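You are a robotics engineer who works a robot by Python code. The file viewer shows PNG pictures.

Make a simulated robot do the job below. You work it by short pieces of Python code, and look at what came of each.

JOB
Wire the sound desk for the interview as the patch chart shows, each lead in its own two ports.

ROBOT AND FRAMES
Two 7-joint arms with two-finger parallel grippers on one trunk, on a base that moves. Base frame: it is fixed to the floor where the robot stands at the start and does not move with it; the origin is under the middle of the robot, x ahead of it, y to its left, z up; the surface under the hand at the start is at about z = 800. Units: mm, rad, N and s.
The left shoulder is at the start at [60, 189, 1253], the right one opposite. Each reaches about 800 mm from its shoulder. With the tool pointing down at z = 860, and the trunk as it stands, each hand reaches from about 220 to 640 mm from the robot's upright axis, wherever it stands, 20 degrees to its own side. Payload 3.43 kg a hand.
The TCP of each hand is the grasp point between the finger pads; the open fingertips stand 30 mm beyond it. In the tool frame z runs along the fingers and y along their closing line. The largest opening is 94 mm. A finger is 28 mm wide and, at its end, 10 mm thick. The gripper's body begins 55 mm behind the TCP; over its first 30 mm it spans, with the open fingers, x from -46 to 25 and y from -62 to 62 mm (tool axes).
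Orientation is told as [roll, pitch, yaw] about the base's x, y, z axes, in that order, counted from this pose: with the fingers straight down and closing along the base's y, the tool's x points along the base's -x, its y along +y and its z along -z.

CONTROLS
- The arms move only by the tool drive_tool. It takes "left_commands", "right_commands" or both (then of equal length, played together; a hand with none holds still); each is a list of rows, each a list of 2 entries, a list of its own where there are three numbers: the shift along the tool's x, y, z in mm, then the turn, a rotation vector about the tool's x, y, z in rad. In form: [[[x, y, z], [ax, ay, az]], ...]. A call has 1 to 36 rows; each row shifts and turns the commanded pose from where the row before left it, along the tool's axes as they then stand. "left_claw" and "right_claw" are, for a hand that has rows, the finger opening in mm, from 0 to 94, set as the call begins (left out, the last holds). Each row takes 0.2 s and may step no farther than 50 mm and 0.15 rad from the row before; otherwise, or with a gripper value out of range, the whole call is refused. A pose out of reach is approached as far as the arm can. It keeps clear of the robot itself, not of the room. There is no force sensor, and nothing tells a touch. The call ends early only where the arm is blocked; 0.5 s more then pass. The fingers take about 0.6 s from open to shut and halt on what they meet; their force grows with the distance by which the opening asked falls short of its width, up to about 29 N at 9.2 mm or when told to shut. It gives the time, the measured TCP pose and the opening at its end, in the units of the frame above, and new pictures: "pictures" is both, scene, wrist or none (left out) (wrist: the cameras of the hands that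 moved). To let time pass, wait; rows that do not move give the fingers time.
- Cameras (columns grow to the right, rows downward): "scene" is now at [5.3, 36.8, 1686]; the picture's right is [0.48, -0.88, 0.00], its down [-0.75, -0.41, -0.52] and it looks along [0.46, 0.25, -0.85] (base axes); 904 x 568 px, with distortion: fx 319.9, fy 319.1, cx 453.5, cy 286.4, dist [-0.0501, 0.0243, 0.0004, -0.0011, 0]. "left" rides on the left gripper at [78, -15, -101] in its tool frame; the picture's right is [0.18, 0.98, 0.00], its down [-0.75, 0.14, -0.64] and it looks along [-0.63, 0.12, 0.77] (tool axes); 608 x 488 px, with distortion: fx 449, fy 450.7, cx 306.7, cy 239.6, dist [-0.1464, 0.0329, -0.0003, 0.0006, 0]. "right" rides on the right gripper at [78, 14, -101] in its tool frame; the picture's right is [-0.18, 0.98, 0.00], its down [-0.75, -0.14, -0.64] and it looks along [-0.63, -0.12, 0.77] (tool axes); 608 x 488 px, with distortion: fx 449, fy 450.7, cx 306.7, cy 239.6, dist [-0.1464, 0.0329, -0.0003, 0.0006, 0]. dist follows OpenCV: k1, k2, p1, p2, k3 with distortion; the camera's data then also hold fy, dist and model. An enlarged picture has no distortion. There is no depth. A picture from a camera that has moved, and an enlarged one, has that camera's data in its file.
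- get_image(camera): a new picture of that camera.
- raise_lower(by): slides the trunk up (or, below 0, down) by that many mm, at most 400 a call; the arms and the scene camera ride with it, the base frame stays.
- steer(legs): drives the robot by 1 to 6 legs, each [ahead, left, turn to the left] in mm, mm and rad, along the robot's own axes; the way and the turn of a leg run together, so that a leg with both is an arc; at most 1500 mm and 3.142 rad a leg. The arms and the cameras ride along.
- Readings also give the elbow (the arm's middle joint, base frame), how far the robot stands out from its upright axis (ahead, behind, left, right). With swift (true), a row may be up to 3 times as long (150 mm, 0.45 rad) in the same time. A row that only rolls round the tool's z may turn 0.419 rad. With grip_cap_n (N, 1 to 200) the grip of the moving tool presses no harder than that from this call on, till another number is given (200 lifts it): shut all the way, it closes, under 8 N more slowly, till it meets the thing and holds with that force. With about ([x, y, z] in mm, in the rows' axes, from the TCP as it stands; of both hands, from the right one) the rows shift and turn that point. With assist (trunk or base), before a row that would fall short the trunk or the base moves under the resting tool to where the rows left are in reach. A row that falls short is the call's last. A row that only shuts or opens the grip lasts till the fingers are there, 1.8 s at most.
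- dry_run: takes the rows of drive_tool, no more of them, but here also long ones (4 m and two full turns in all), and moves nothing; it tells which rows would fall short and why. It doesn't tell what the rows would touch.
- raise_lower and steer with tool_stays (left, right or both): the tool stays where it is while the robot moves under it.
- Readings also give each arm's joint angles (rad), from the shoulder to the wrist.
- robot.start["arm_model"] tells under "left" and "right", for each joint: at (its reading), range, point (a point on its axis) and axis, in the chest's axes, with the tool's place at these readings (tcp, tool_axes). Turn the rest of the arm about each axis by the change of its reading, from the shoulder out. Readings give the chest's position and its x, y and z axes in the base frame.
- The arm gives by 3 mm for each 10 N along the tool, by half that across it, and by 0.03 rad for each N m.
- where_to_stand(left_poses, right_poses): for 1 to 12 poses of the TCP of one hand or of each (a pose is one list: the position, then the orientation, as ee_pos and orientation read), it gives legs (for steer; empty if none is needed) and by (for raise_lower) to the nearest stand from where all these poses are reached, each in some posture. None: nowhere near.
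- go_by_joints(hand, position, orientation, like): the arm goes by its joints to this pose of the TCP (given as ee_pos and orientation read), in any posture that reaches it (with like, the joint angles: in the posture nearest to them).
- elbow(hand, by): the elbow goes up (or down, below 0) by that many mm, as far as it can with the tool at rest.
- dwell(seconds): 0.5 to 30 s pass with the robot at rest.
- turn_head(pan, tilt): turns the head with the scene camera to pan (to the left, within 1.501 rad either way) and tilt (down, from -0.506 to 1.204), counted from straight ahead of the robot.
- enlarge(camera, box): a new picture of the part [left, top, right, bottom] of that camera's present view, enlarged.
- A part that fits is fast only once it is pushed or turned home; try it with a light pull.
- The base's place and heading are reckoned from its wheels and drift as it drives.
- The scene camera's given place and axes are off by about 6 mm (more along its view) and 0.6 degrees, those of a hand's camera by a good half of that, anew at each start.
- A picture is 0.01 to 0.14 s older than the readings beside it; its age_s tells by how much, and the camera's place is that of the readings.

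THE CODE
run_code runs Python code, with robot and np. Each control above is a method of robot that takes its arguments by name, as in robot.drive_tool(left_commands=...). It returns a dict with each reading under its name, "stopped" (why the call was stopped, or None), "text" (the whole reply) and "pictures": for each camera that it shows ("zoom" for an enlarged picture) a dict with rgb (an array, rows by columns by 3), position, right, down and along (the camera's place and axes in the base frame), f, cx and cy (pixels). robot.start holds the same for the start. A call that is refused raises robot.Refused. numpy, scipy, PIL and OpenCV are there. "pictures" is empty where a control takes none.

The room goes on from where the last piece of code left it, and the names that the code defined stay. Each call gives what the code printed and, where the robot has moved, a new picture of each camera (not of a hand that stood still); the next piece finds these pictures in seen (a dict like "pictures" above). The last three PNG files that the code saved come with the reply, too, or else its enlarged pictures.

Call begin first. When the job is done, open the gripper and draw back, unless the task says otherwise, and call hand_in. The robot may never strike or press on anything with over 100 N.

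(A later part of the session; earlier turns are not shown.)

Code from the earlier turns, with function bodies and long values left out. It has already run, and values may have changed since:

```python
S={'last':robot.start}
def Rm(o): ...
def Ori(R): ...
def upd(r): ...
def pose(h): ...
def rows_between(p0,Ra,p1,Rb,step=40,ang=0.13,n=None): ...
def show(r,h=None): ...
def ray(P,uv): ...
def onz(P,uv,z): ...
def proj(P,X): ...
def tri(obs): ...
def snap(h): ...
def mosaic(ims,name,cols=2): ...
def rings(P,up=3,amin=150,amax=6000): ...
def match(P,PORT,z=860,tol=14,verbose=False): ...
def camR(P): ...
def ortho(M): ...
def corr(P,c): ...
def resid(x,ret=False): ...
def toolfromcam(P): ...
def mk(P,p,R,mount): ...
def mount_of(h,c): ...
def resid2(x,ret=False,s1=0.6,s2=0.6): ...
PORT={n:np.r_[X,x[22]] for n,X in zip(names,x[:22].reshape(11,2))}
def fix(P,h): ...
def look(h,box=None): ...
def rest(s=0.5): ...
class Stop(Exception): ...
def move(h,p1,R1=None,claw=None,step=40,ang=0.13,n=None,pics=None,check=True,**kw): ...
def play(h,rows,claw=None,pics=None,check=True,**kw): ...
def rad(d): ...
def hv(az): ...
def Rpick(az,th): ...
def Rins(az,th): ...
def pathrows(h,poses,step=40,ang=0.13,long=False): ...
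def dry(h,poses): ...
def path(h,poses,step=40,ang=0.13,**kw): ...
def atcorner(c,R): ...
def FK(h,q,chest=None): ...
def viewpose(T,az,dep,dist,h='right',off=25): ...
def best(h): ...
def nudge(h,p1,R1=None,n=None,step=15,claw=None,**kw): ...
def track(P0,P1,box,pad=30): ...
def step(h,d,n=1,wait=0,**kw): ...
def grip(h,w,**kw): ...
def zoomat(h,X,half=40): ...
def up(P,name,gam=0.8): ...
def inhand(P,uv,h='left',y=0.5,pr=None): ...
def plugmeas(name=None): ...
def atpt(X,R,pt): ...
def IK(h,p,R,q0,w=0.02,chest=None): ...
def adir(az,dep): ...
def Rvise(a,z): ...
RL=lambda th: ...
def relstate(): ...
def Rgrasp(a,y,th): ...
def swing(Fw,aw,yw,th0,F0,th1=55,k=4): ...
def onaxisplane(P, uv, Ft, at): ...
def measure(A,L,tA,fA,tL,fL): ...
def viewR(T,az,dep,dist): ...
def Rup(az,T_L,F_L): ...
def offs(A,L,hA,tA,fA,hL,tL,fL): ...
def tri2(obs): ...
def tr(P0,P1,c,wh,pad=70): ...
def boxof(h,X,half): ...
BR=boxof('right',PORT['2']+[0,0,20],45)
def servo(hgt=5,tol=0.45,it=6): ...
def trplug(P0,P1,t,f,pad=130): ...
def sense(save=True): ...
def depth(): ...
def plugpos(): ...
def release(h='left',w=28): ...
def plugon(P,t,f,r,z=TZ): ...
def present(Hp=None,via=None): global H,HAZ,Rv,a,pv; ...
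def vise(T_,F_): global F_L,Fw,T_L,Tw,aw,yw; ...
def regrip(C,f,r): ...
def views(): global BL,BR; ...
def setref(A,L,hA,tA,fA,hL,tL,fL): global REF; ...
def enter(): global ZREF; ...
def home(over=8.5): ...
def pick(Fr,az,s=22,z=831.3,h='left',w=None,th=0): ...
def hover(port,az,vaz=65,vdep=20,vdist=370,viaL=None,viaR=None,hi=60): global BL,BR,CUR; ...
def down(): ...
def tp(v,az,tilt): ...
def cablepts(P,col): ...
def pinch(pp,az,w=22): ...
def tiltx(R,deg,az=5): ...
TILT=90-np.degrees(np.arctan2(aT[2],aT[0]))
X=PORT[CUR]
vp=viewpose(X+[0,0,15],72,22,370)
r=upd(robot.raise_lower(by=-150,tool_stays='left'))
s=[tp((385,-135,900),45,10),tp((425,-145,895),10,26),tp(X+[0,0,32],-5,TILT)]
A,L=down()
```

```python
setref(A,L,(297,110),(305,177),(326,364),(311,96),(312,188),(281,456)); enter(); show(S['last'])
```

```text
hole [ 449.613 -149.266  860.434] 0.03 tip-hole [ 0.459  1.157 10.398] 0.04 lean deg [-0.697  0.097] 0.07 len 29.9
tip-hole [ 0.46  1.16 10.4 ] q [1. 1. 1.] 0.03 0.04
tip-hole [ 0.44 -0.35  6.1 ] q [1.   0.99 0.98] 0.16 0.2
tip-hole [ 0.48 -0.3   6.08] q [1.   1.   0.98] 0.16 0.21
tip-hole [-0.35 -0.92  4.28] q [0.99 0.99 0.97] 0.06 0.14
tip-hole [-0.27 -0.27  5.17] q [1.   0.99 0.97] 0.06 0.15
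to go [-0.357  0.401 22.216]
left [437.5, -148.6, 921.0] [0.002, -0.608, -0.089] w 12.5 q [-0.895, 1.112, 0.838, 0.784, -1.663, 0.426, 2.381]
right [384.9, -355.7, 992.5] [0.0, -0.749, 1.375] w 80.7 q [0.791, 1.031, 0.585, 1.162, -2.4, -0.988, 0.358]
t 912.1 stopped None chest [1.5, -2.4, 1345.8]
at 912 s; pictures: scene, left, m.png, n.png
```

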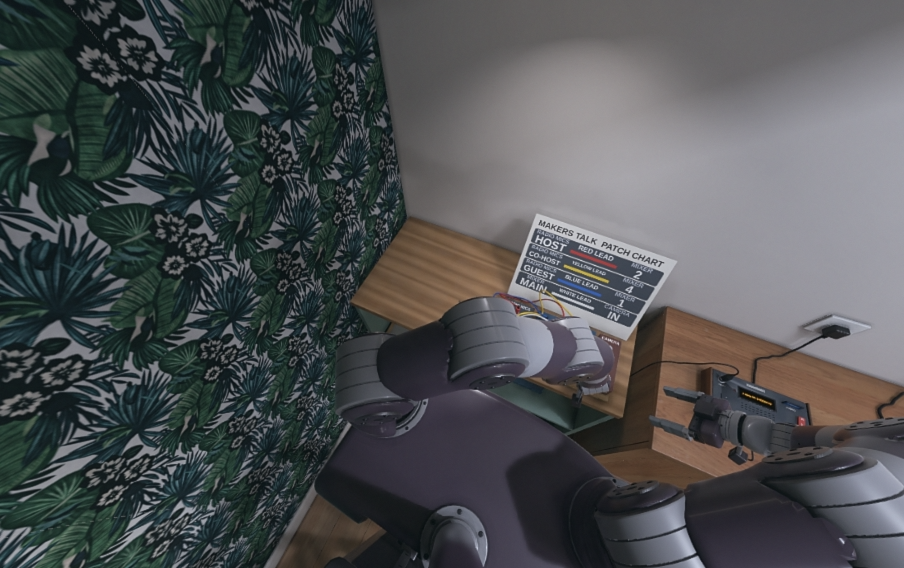

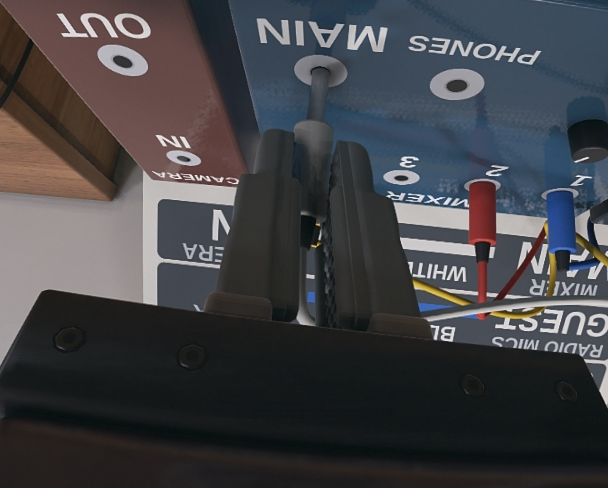

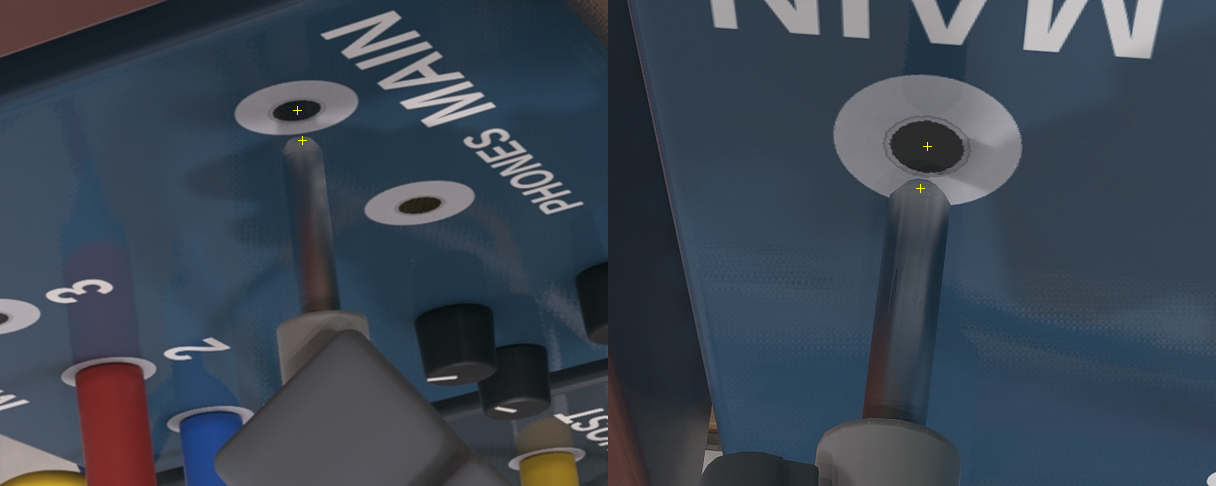

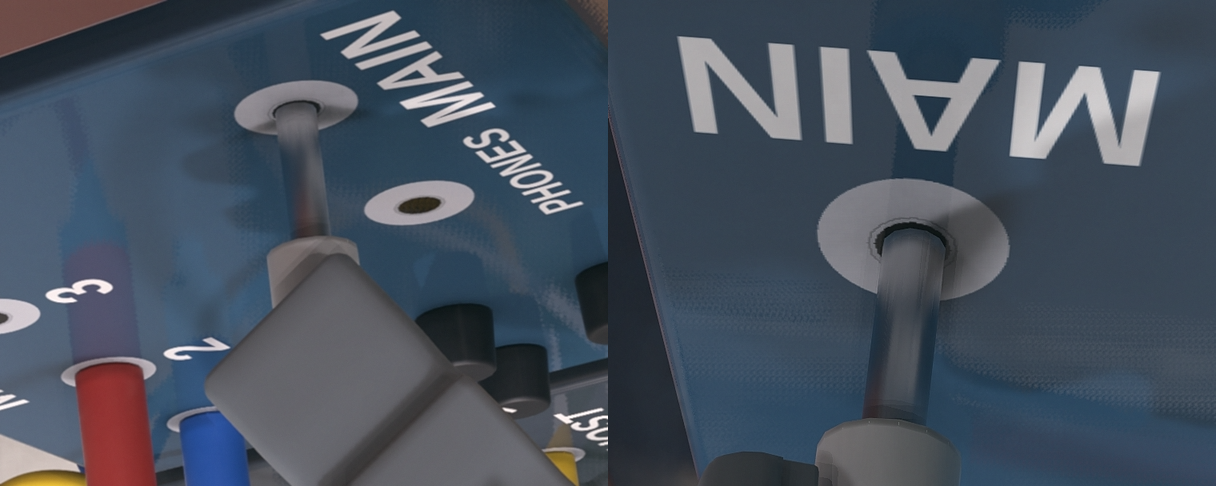

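```python
home(); show(S['last'])
```

```text
cmd 18.0 meas [ 0.6 -0.1 18.6]
cmd 12.0 meas [ 0.5 -0.4 12. ]
cmd 8.0 meas [ 0.4 -1.5 11.9]
cmd 4.0 meas [ 0.1 -0.2  7.4]
cmd 1.0 meas [-0.  -0.8  5.2]
cmd -2.0 meas [-0.2 -0.5  1.7]
cmd -4.5 meas [-0.3 -0.6 -0.2]
cmd -6.5 meas [-0.2 -0.1 -0.1]
cmd -8.5 meas [-0.7 -0.5 -0.7]
cmd -3.5 meas [ 0.2 -1.1  0.1]
cmd 1.0 meas [ 0.  -0.  -0.1]
left [437.2, -149.2, 897.7] [0.003, -0.606, -0.09] w 12.5 q [-0.897, 1.222, 0.766, 0.757, -1.682, 0.429, 2.403]
right [385.4, -354.2, 994.3] [0.001, -0.748, 1.375] w 80.7 q [0.791, 1.03, 0.585, 1.164, -2.4, -0.988, 0.358]
t 924.7 stopped None chest [1.2, -3.4, 1346.2]
at 925 s; pictures: scene, left, n.png
```

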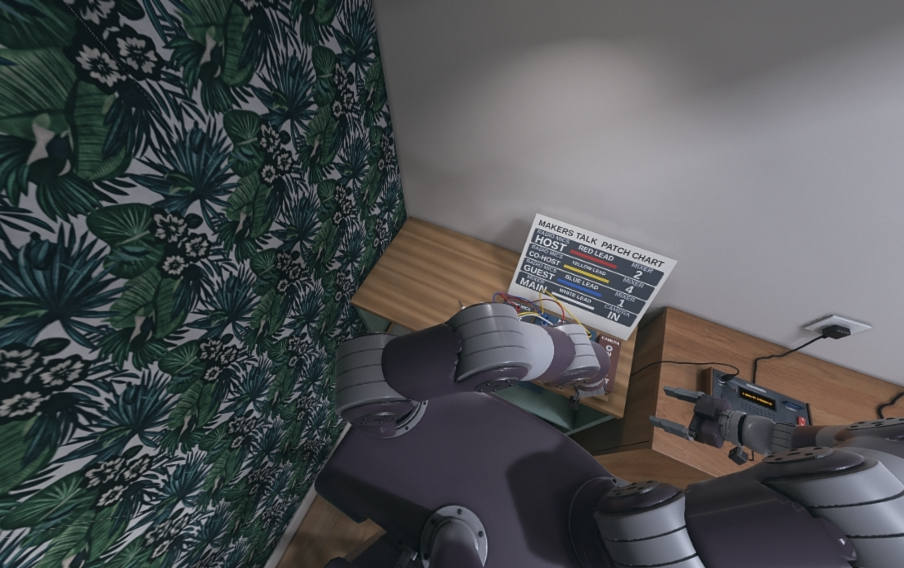

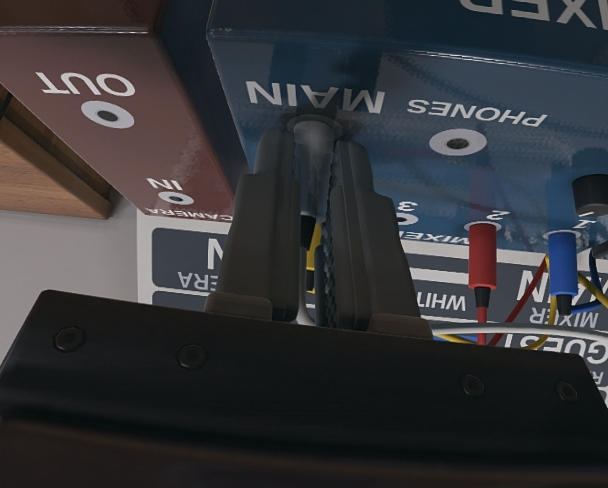

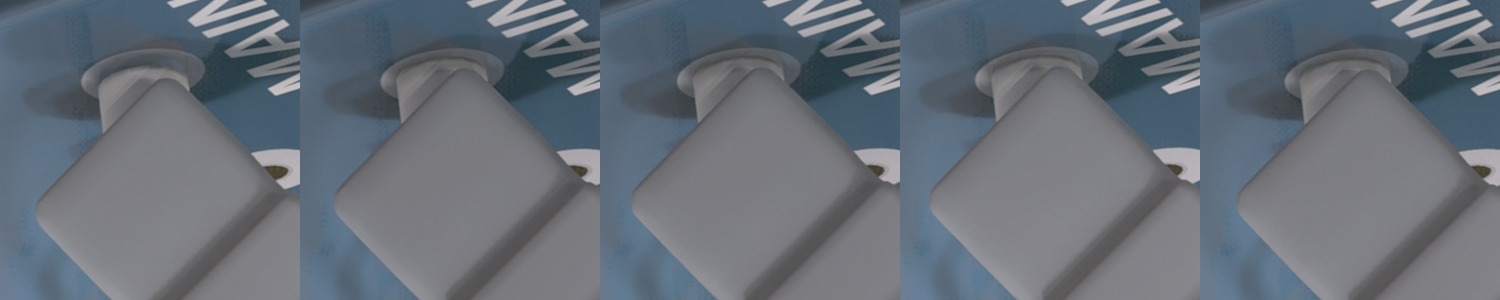

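```python
release(); rest(1.0); show(S['last'])
A=look('right',BR); up(A,'m.png',0.7); up(look('right',[180,60,440,270]),'n.png',0.7)
```

```text
left width 27.6 None
left [378.1, -143.1, 978.8] [0.006, -0.602, -0.092] w 27.6 q [-1.011, 0.756, 1.038, 1.011, -1.684, 0.476, 2.524]
right [385.4, -354.1, 994.0] [0.001, -0.748, 1.375] w 80.7 q [0.791, 1.031, 0.583, 1.162, -2.4, -0.988, 0.36]
t 928.9 stopped None chest [0.9, -3.2, 1346.2]
at 929 s; pictures: scene, left, m.png, n.png
```

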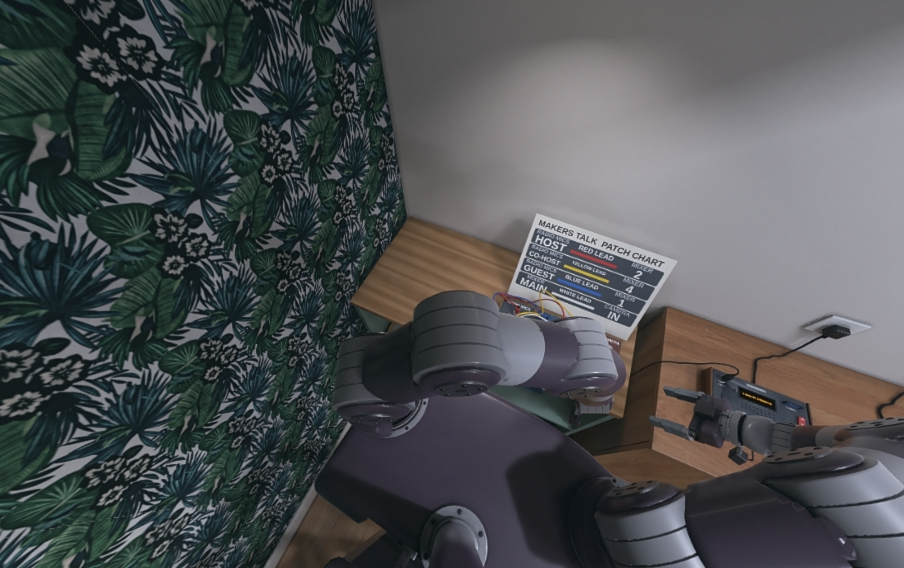

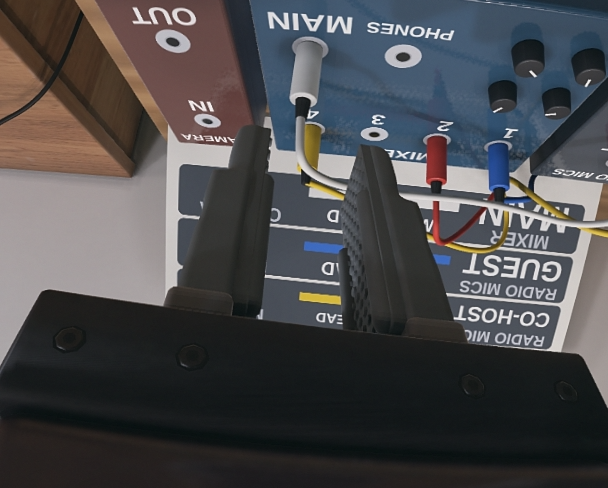

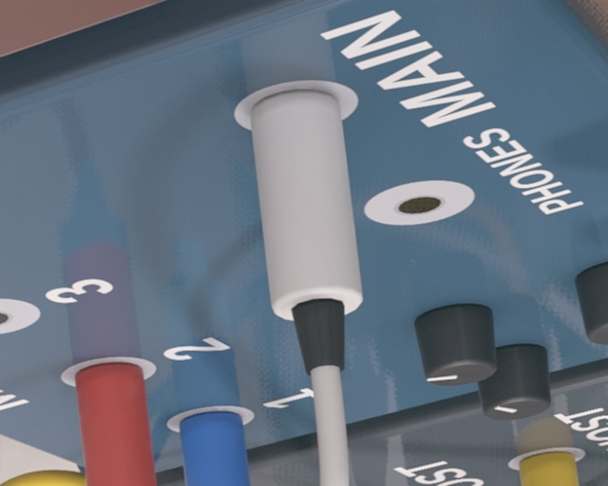

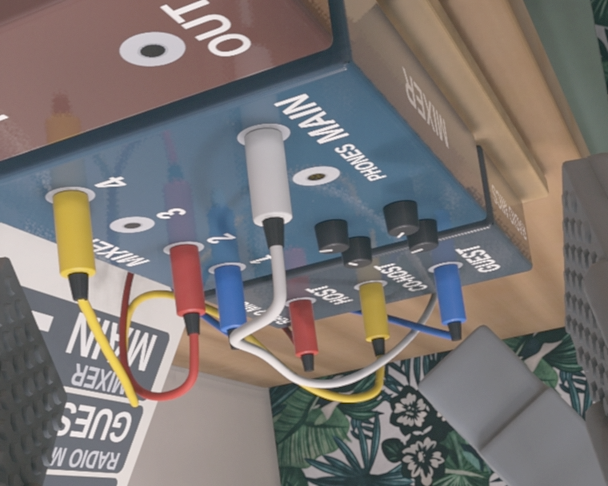

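```python
p,R=best('left')
seq=[(np.array([375,-120,1060.]),Rpick(178,-15)),(np.array([390,50,1130.]),Rpick(170,0)),(np.array([420,230,1130.]),Rpick(150,0))]
print(dry('left',seq))
path('left',seq,step=25,ang=0.08); rest(); show(S['last'])
pr,Rr=best('right'); path('right',[(pr+[0,0,100],Rr)],step=25); rest()
r=upd(robot.raise_lower(by=-95)); rest(); show(S['last'])
L=look('left'); up(L,'m.png')
```

```text
every row is in reach
left [419.9, 232.2, 1128.6] [-0.004, -0.006, -0.528] w 27.6 q [0.127, 0.625, 0.098, 2.026, 0.023, 0.387, -0.675]
right [385.4, -353.8, 994.1] [0.001, -0.748, 1.375] w 80.7 q [0.794, 1.033, 0.583, 1.161, -2.403, -0.991, 0.358]
t 934.1 stopped None chest [1.4, -1.2, 1345.2]
left [419.6, 233.1, 1034.6] [-0.004, -0.006, -0.528] w 27.6 q [0.126, 0.632, 0.093, 2.028, 0.023, 0.384, -0.674]
right [383.4, -350.5, 999.5] [-0.001, -0.747, 1.376] w 80.7 q [0.789, 0.723, 0.6, 1.358, -2.438, -1.063, 0.435]
t 938.4 stopped None chest [1.9, -0.9, 1252.9]
at 938 s; pictures: scene, right, left, m.png
```

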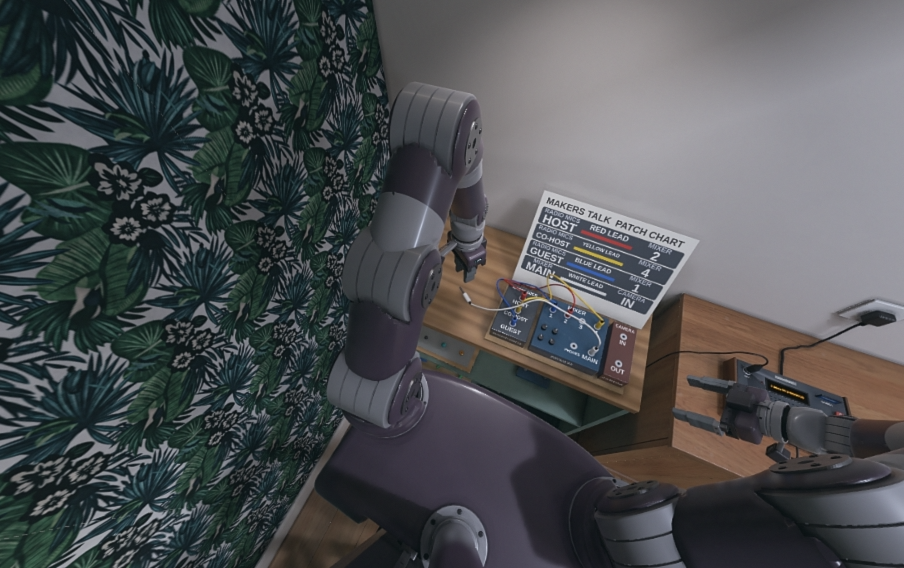

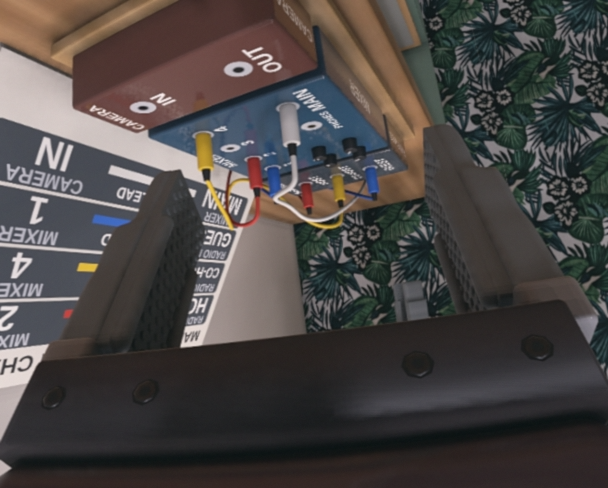

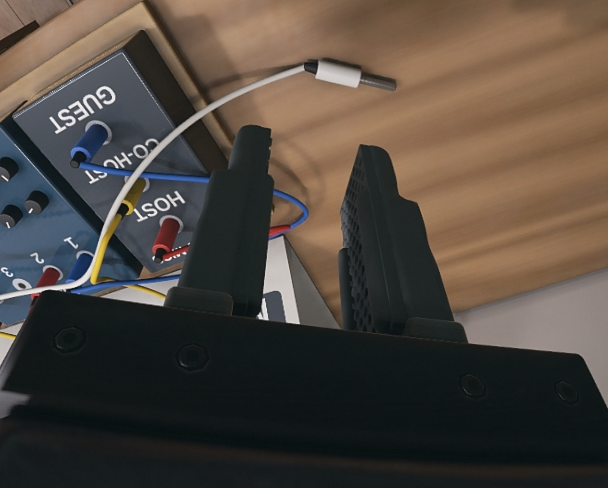

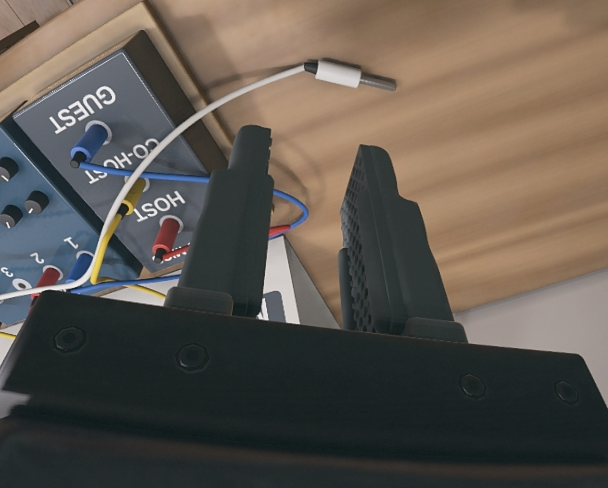

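```python
Fr,azr=plugon(L,(395,86),(359,78),(305,66))
pg=Fr-hv(azr)*22; pg[2]=880
seq=[(np.r_[pg[:2],1000],Rpick(110,0)),(np.r_[pg[:2],980],Rpick(azr,0)),(pg,Rpick(azr,0))]
print(dry('left',seq+[(np.r_[pg[:2],829],Rpick(azr,0))]))
path('left',seq,step=20,ang=0.1,claw=24); rest(); show(S['last'])
L=look('left'); up(L,'m.png')
```

```text
T [487.421 279.227 805.   ] F [471.472 254.725 808.   ] R [449.093 219.765 810.   ] az 57.2 len 29.4 41.6
every row is in reach
left [458.6, 233.2, 880.1] [-0.003, 0.006, -2.143] w 23.9 q [0.11, 1.084, 0.19, 1.632, -0.023, 0.232, -2.229]
right [383.5, -350.4, 999.3] [-0.001, -0.747, 1.376] w 80.7 q [0.789, 0.721, 0.602, 1.358, -2.438, -1.061, 0.433]
t 943.7 stopped None chest [1.4, -0.8, 1251.9]
at 944 s; pictures: scene, left, m.png
```

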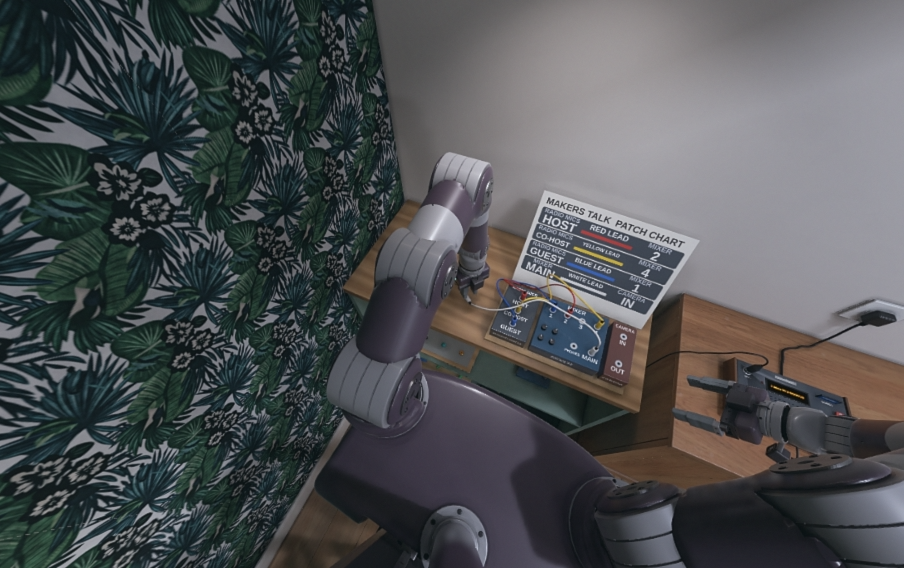

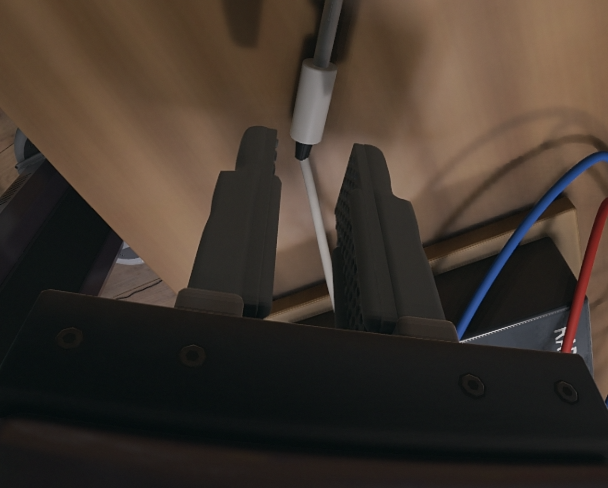

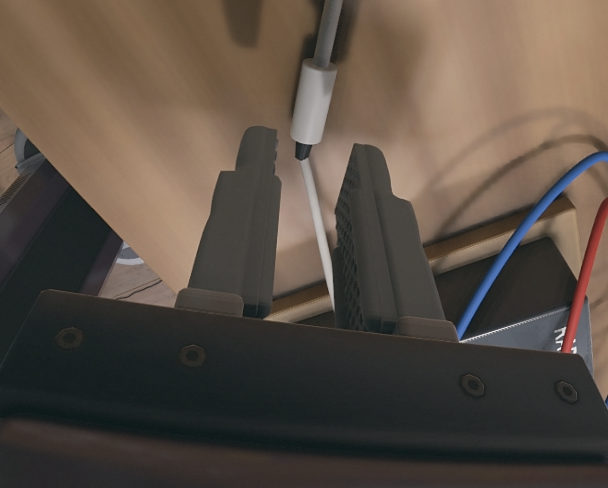

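```python
Fr,azr=plugon(L,(335,-10),(319,66),(301,158))
pick(Fr,azr,s=22)
```

```text
T [486.146 276.195 805.   ] F [470.852 252.702 808.   ] R [449.26  218.334 810.   ] az 57.5 len 28.2 40.6
at [459.786 235.181 832.634] err [ 1.276  0.095 -1.334]
[459.748 235.555 830.262]
left width 12.5 None
width 12.4
at 952 s; pictures: scene, left, k.png
```

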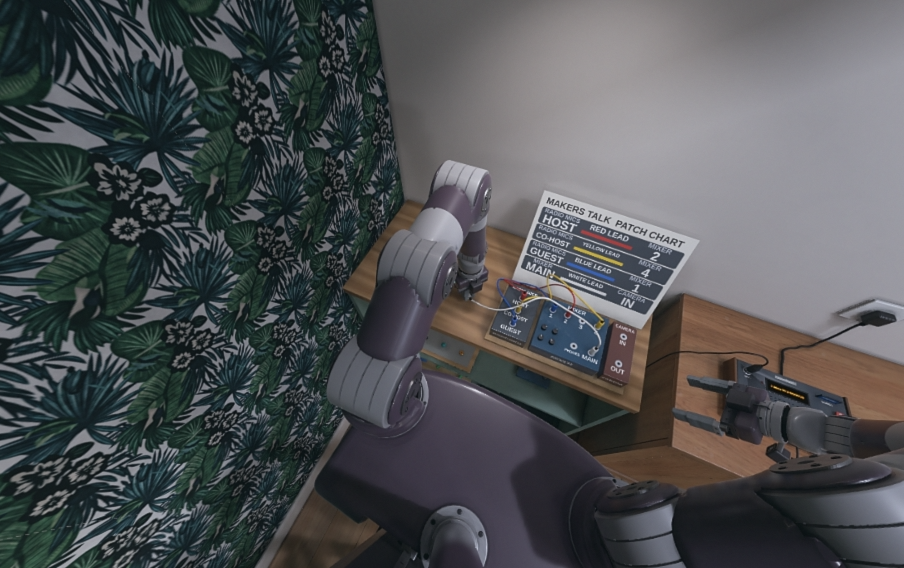

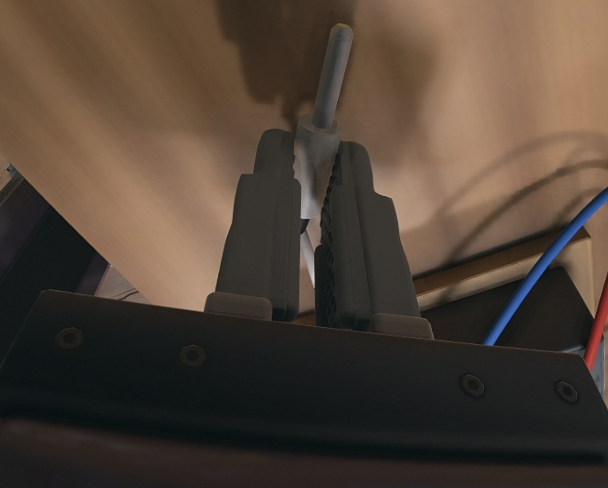

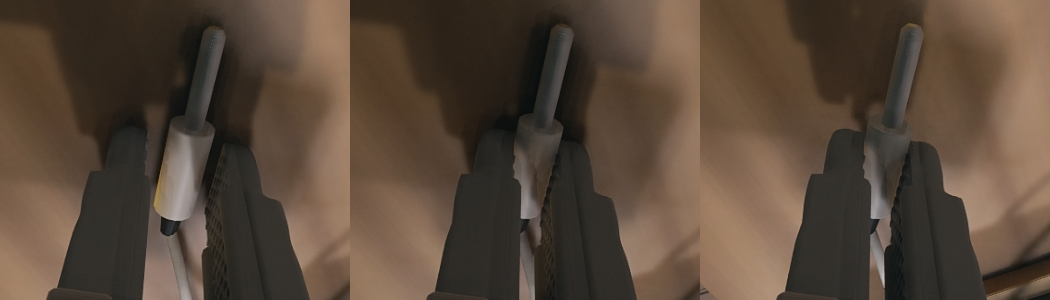

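```python
seq=[(np.array([450,225,930.]),Rpick(65,0)),(np.array([440,215,1000.]),Rpick(100,0)),(np.array([435,185,1030.]),Rpick(150,0))]
print(dry('left',seq))
path('left',seq,step=12,ang=0.07); rest(); show(S['last'])
Z=look('scene',[440,240,660,400]); up(Z,'m.png',0.7); up(look('right',[180,60,480,300]),'n.png',0.7)
```

```text
every row is in reach
left [434.0, 185.9, 1032.4] [-0.004, 0.0, -0.524] w 12.5 q [-0.002, 0.613, 0.182, 1.922, 0.007, 0.426, -0.529]
right [383.4, -350.6, 999.3] [-0.001, -0.747, 1.376] w 80.7 q [0.789, 0.723, 0.602, 1.358, -2.438, -1.061, 0.433]
t 958.6 stopped None chest [1.1, -1.0, 1251.9]
at 959 s; pictures: scene, left, m.png, n.png
```

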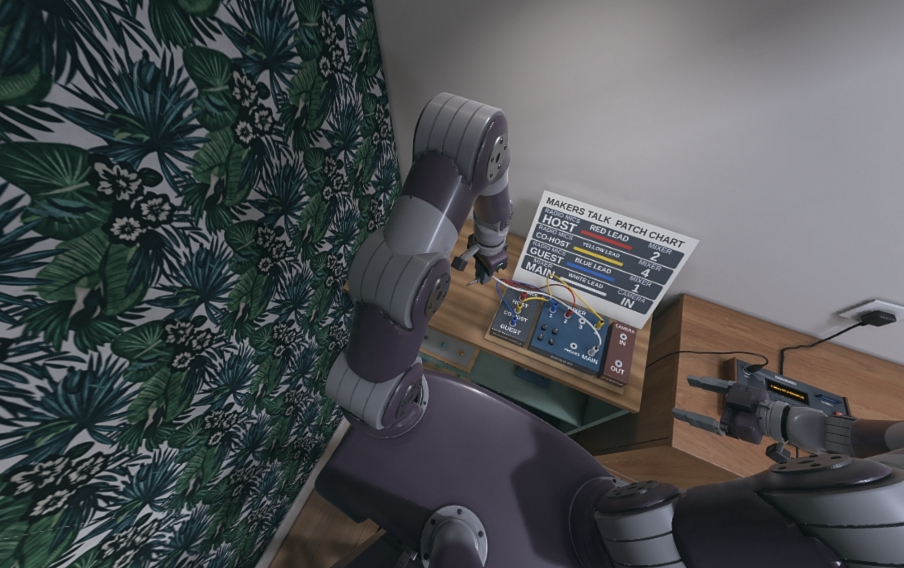

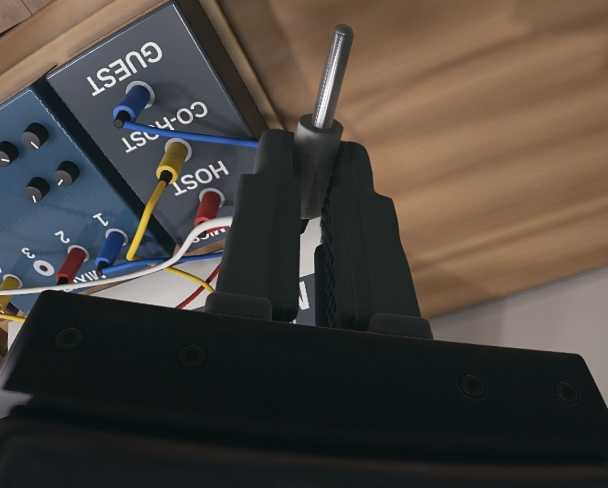

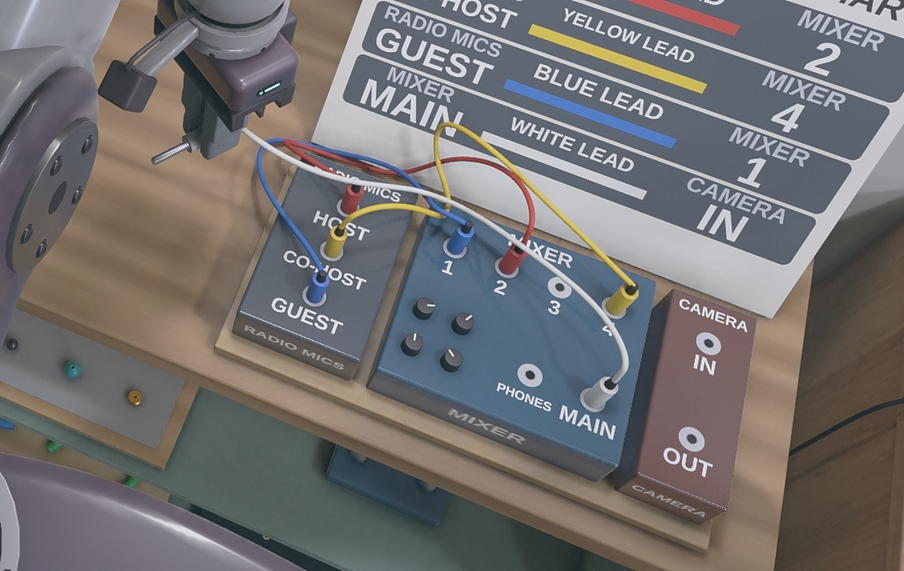

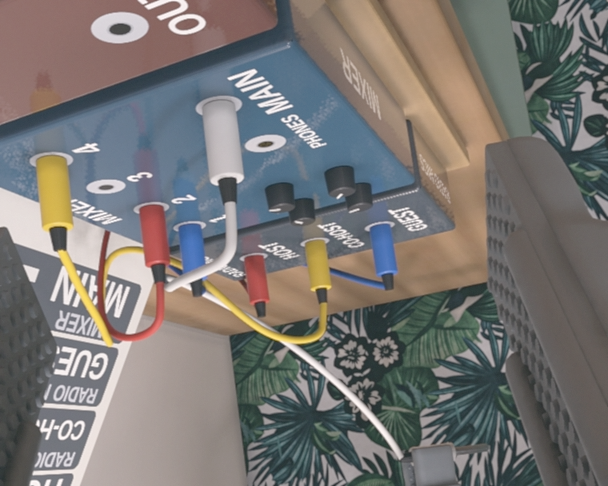

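```python
A,L=present(Hp=(412,155,1035),via=[])
```

```text
left [404.5, 155.5, 1066.5] [0.006, -1.019, -0.101] w 12.4 q [-0.094, 0.248, 0.74, 2.356, -0.002, -1.222, -0.003]
right [389.1, 34.8, 1019.7] [1.573, -1.051, -0.092] w 44.5 q [-0.059, 0.953, 0.609, 1.628, -1.421, -1.58, 0.471]
t 968.7 stopped None chest [1.2, -0.3, 1233.6]
at 969 s; pictures: scene, right, left, m.png
```

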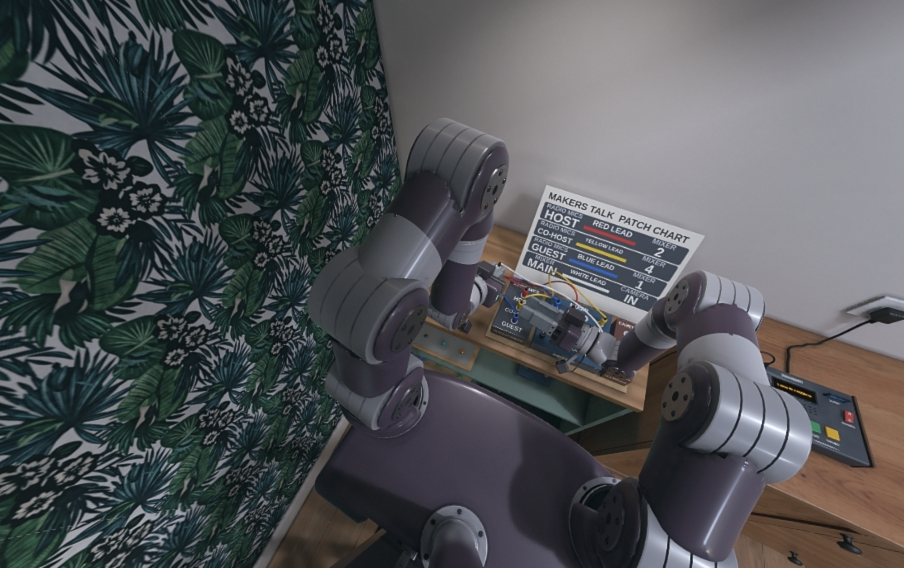

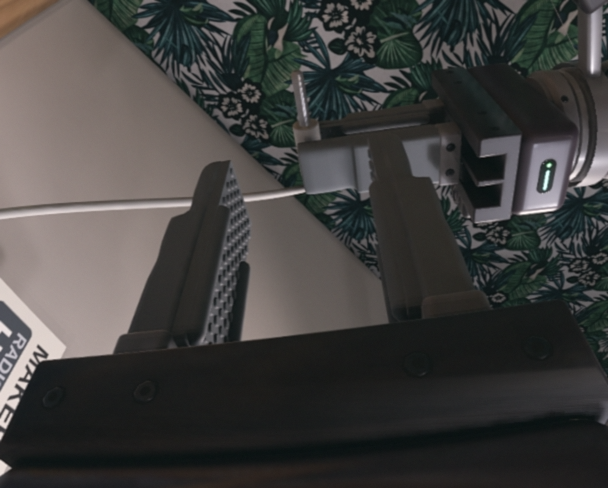

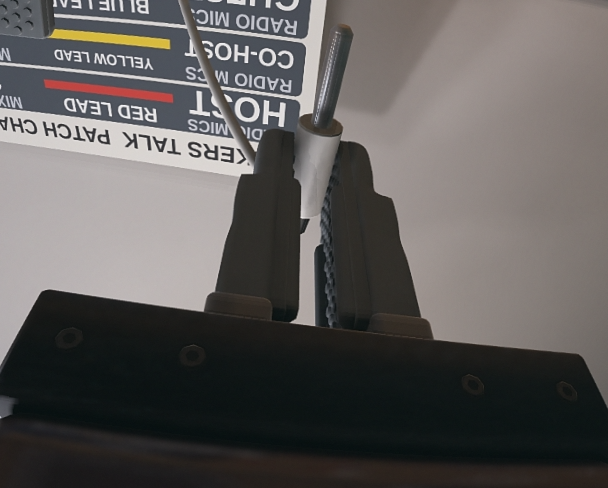

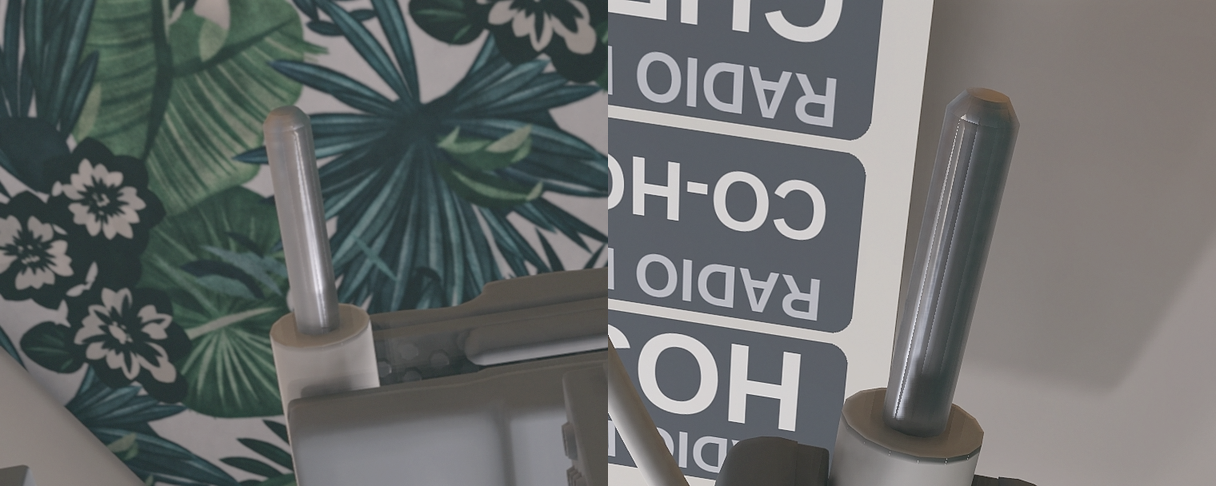

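```python
T_,F_=measure(A,L,(287,110),(319,325),(984-608,95),(914-608,423))
C=vise(T_,F_); up(C,'m.png')
```

```text
T [49.936  0.015 22.726] [0.4, 0.4] F [20.158  0.545 23.214] [0.4, 0.4] len 29.79 theta -0.9 side -1.0
pin in right hand [-1.499 -0.526 -0.308]
right width 4.7 None
left width 27.6 None
front in left [11.923  2.084 40.077]
at 981 s; pictures: scene, right, left, m.png
```

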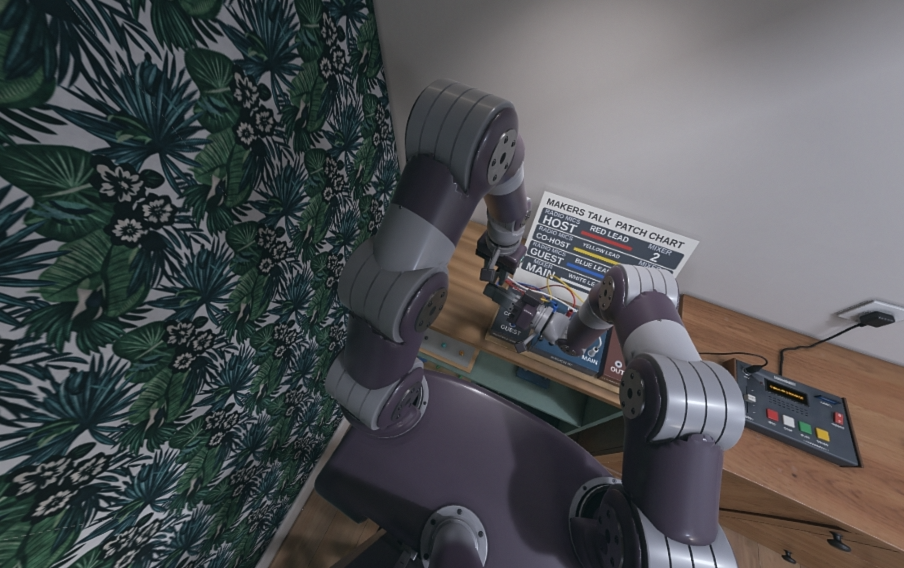

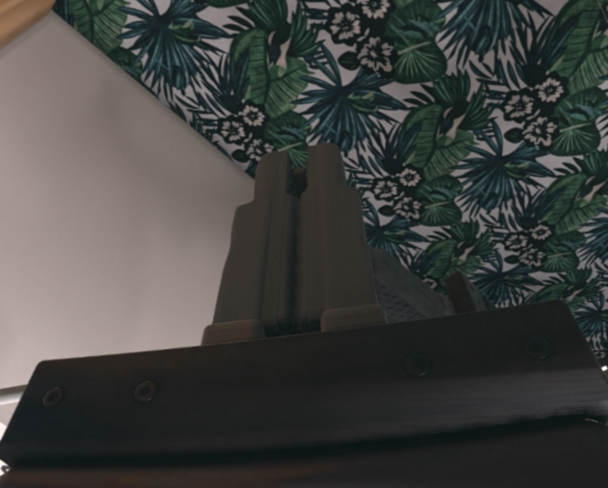

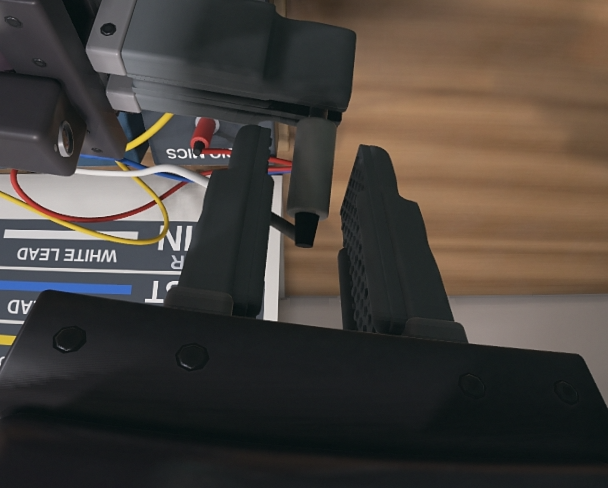

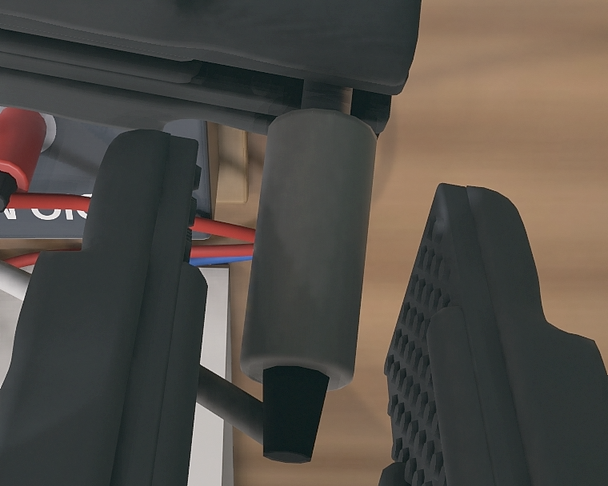

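```python
A,L=regrip(C,(322,131),(297,371))
```

```text
[[12.042  1.341 40.246]
 [-6.535  1.699 13.942]]
left width 12.6 None
right width 50.2 None
at 987 s; pictures: scene, right, left, m.png
```

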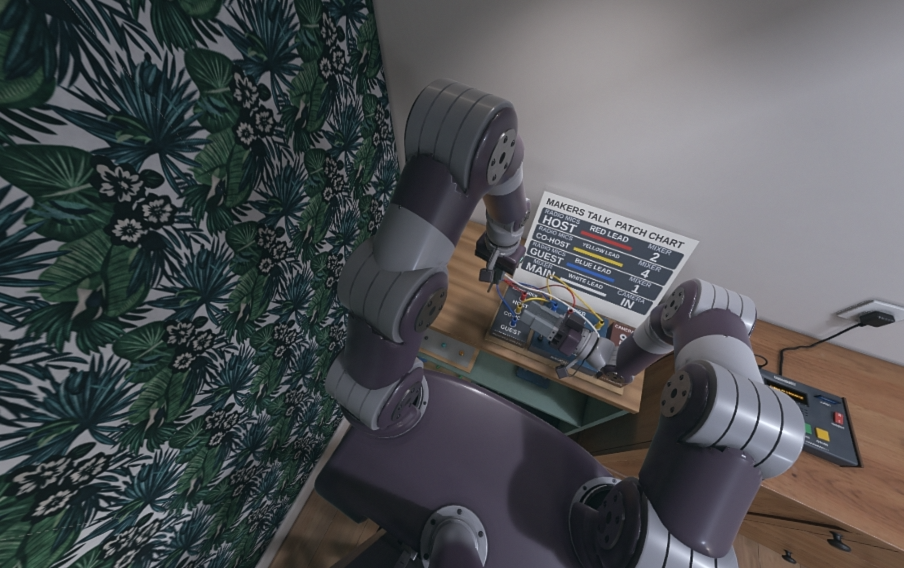

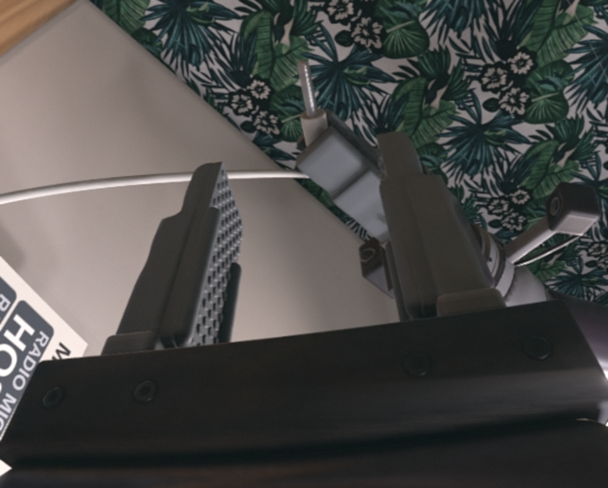

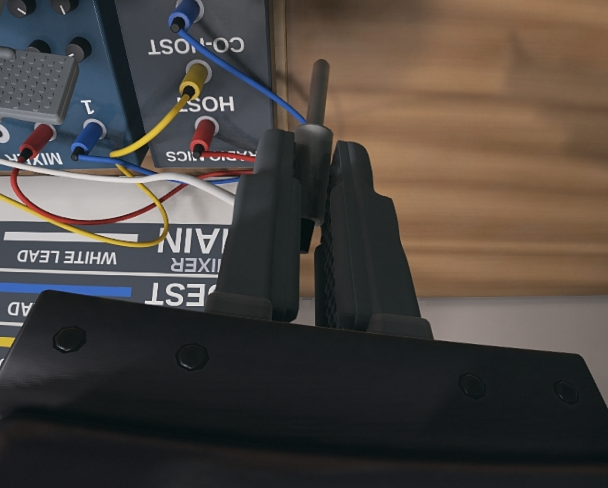

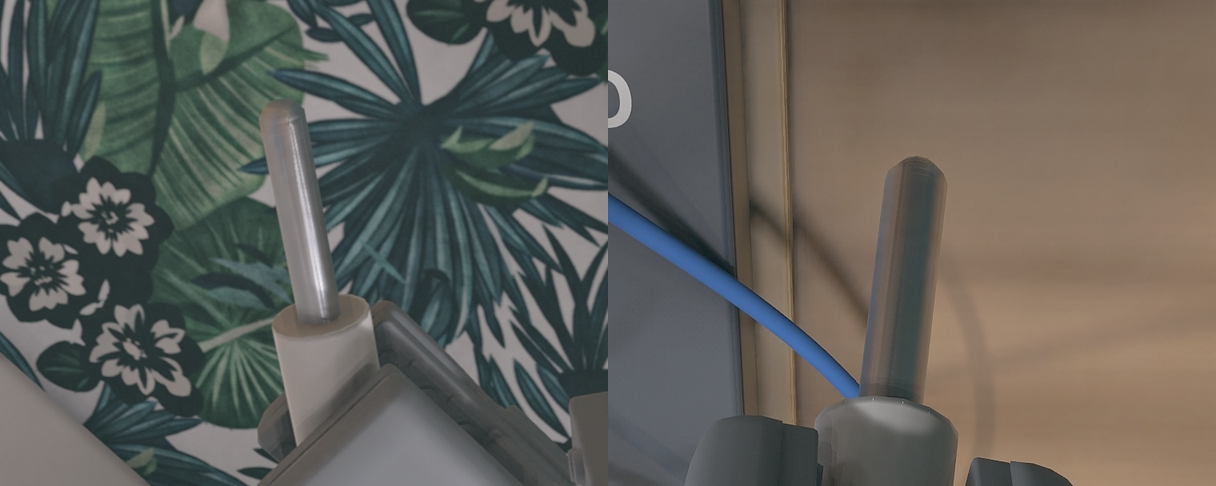

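```python
T_L,F_L=measure(A,L,(282,104),(321,315),(308,165),(278,432))
aT=T_L-F_L; TILT=90-np.degrees(np.arctan2(aT[2],aT[0])); print(TILT)
CUR='IN'; X=PORT[CUR]; vp=viewpose(X+[0,0,15],66,22,370); pr,Rr=best('right'); print(vp[0],pr)
print(dry('right',[(pr-[20,110,-10],Rr),vp]))
path('right',[(pr-[20,110,-10],Rr),vp],claw=80,step=30,ang=0.1); rest(); show(S['last'])
for az in (0,-5,-10,-15,-65):
    seq=[tp((400,50,1030),-18,10),tp((430,-80,1020),-20,15),tp((490,-180,990),az,25),tp(X+[0,0,45],az,TILT),tp(X+[0,0,-38],az,TILT)]
    print(az,dry('left',seq))
```

```text
T [26.708  0.343 62.498] [0.3, 0.3] F [ 9.415  0.501 38.462] [0.3, 0.3] len 29.61 theta 54.3 side -0.3
35.73415242694138
[ 455.657 -410.105  993.877] [ 391.556   26.425 1021.25 ]
every row is in reach
left [421.8, 152.9, 1077.4] [0.008, -0.045, -0.1] w 12.6 q [-0.099, 0.471, 0.161, 2.019, -0.014, 0.443, 0.012]
right [458.7, -411.4, 993.2] [-0.002, -0.755, 1.281] w 80.4 q [0.784, 1.079, 0.283, 1.084, -2.44, -1.21, 0.646]
t 992.3 stopped None chest [1.2, -1.4, 1255.4]
0 every row is in reach
-5 every row is in reach
-10 every row is in reach
-15 every row is in reach
-65 every row is in reach
at 992 s; pictures: scene, right
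```

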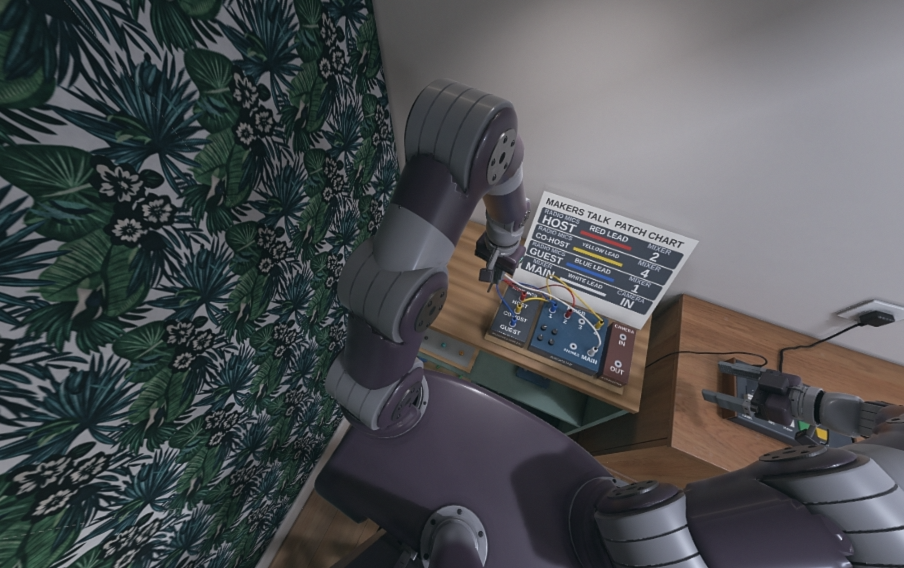

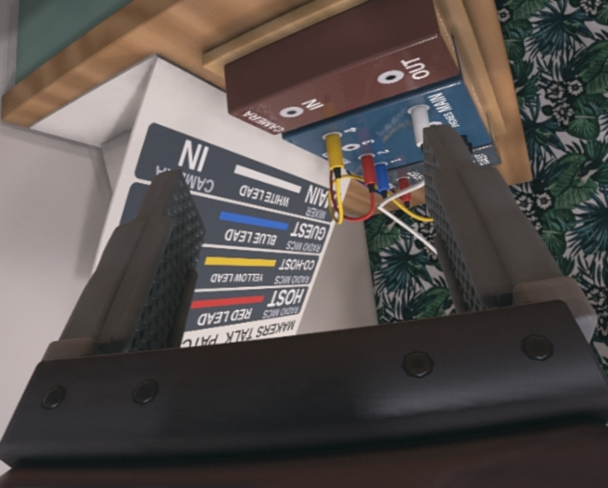

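```python
seq=[tp((385,70,1050),-15,8),tp((380,-30,1060),-28,8),tp((400,-130,1060),-35,8)]
print(dry('left',seq))
path('left',seq,step=10,ang=0.05); rest(); show(S['last'])
up(look('right',[180,60,480,330]),'n.png',0.7)
```

```text
every row is in reach
left [414.9, -141.1, 1126.3] [-0.006, -0.139, -0.604] w 12.6 q [-0.756, 0.658, 0.038, 1.588, -0.023, 0.717, 0.168]
right [458.8, -411.5, 993.1] [-0.002, -0.755, 1.281] w 80.4 q [0.782, 1.075, 0.284, 1.086, -2.44, -1.206, 0.644]
t 999.8 stopped None chest [1.9, -3.0, 1255.0]
at 1000 s; pictures: scene, left, n.png
```

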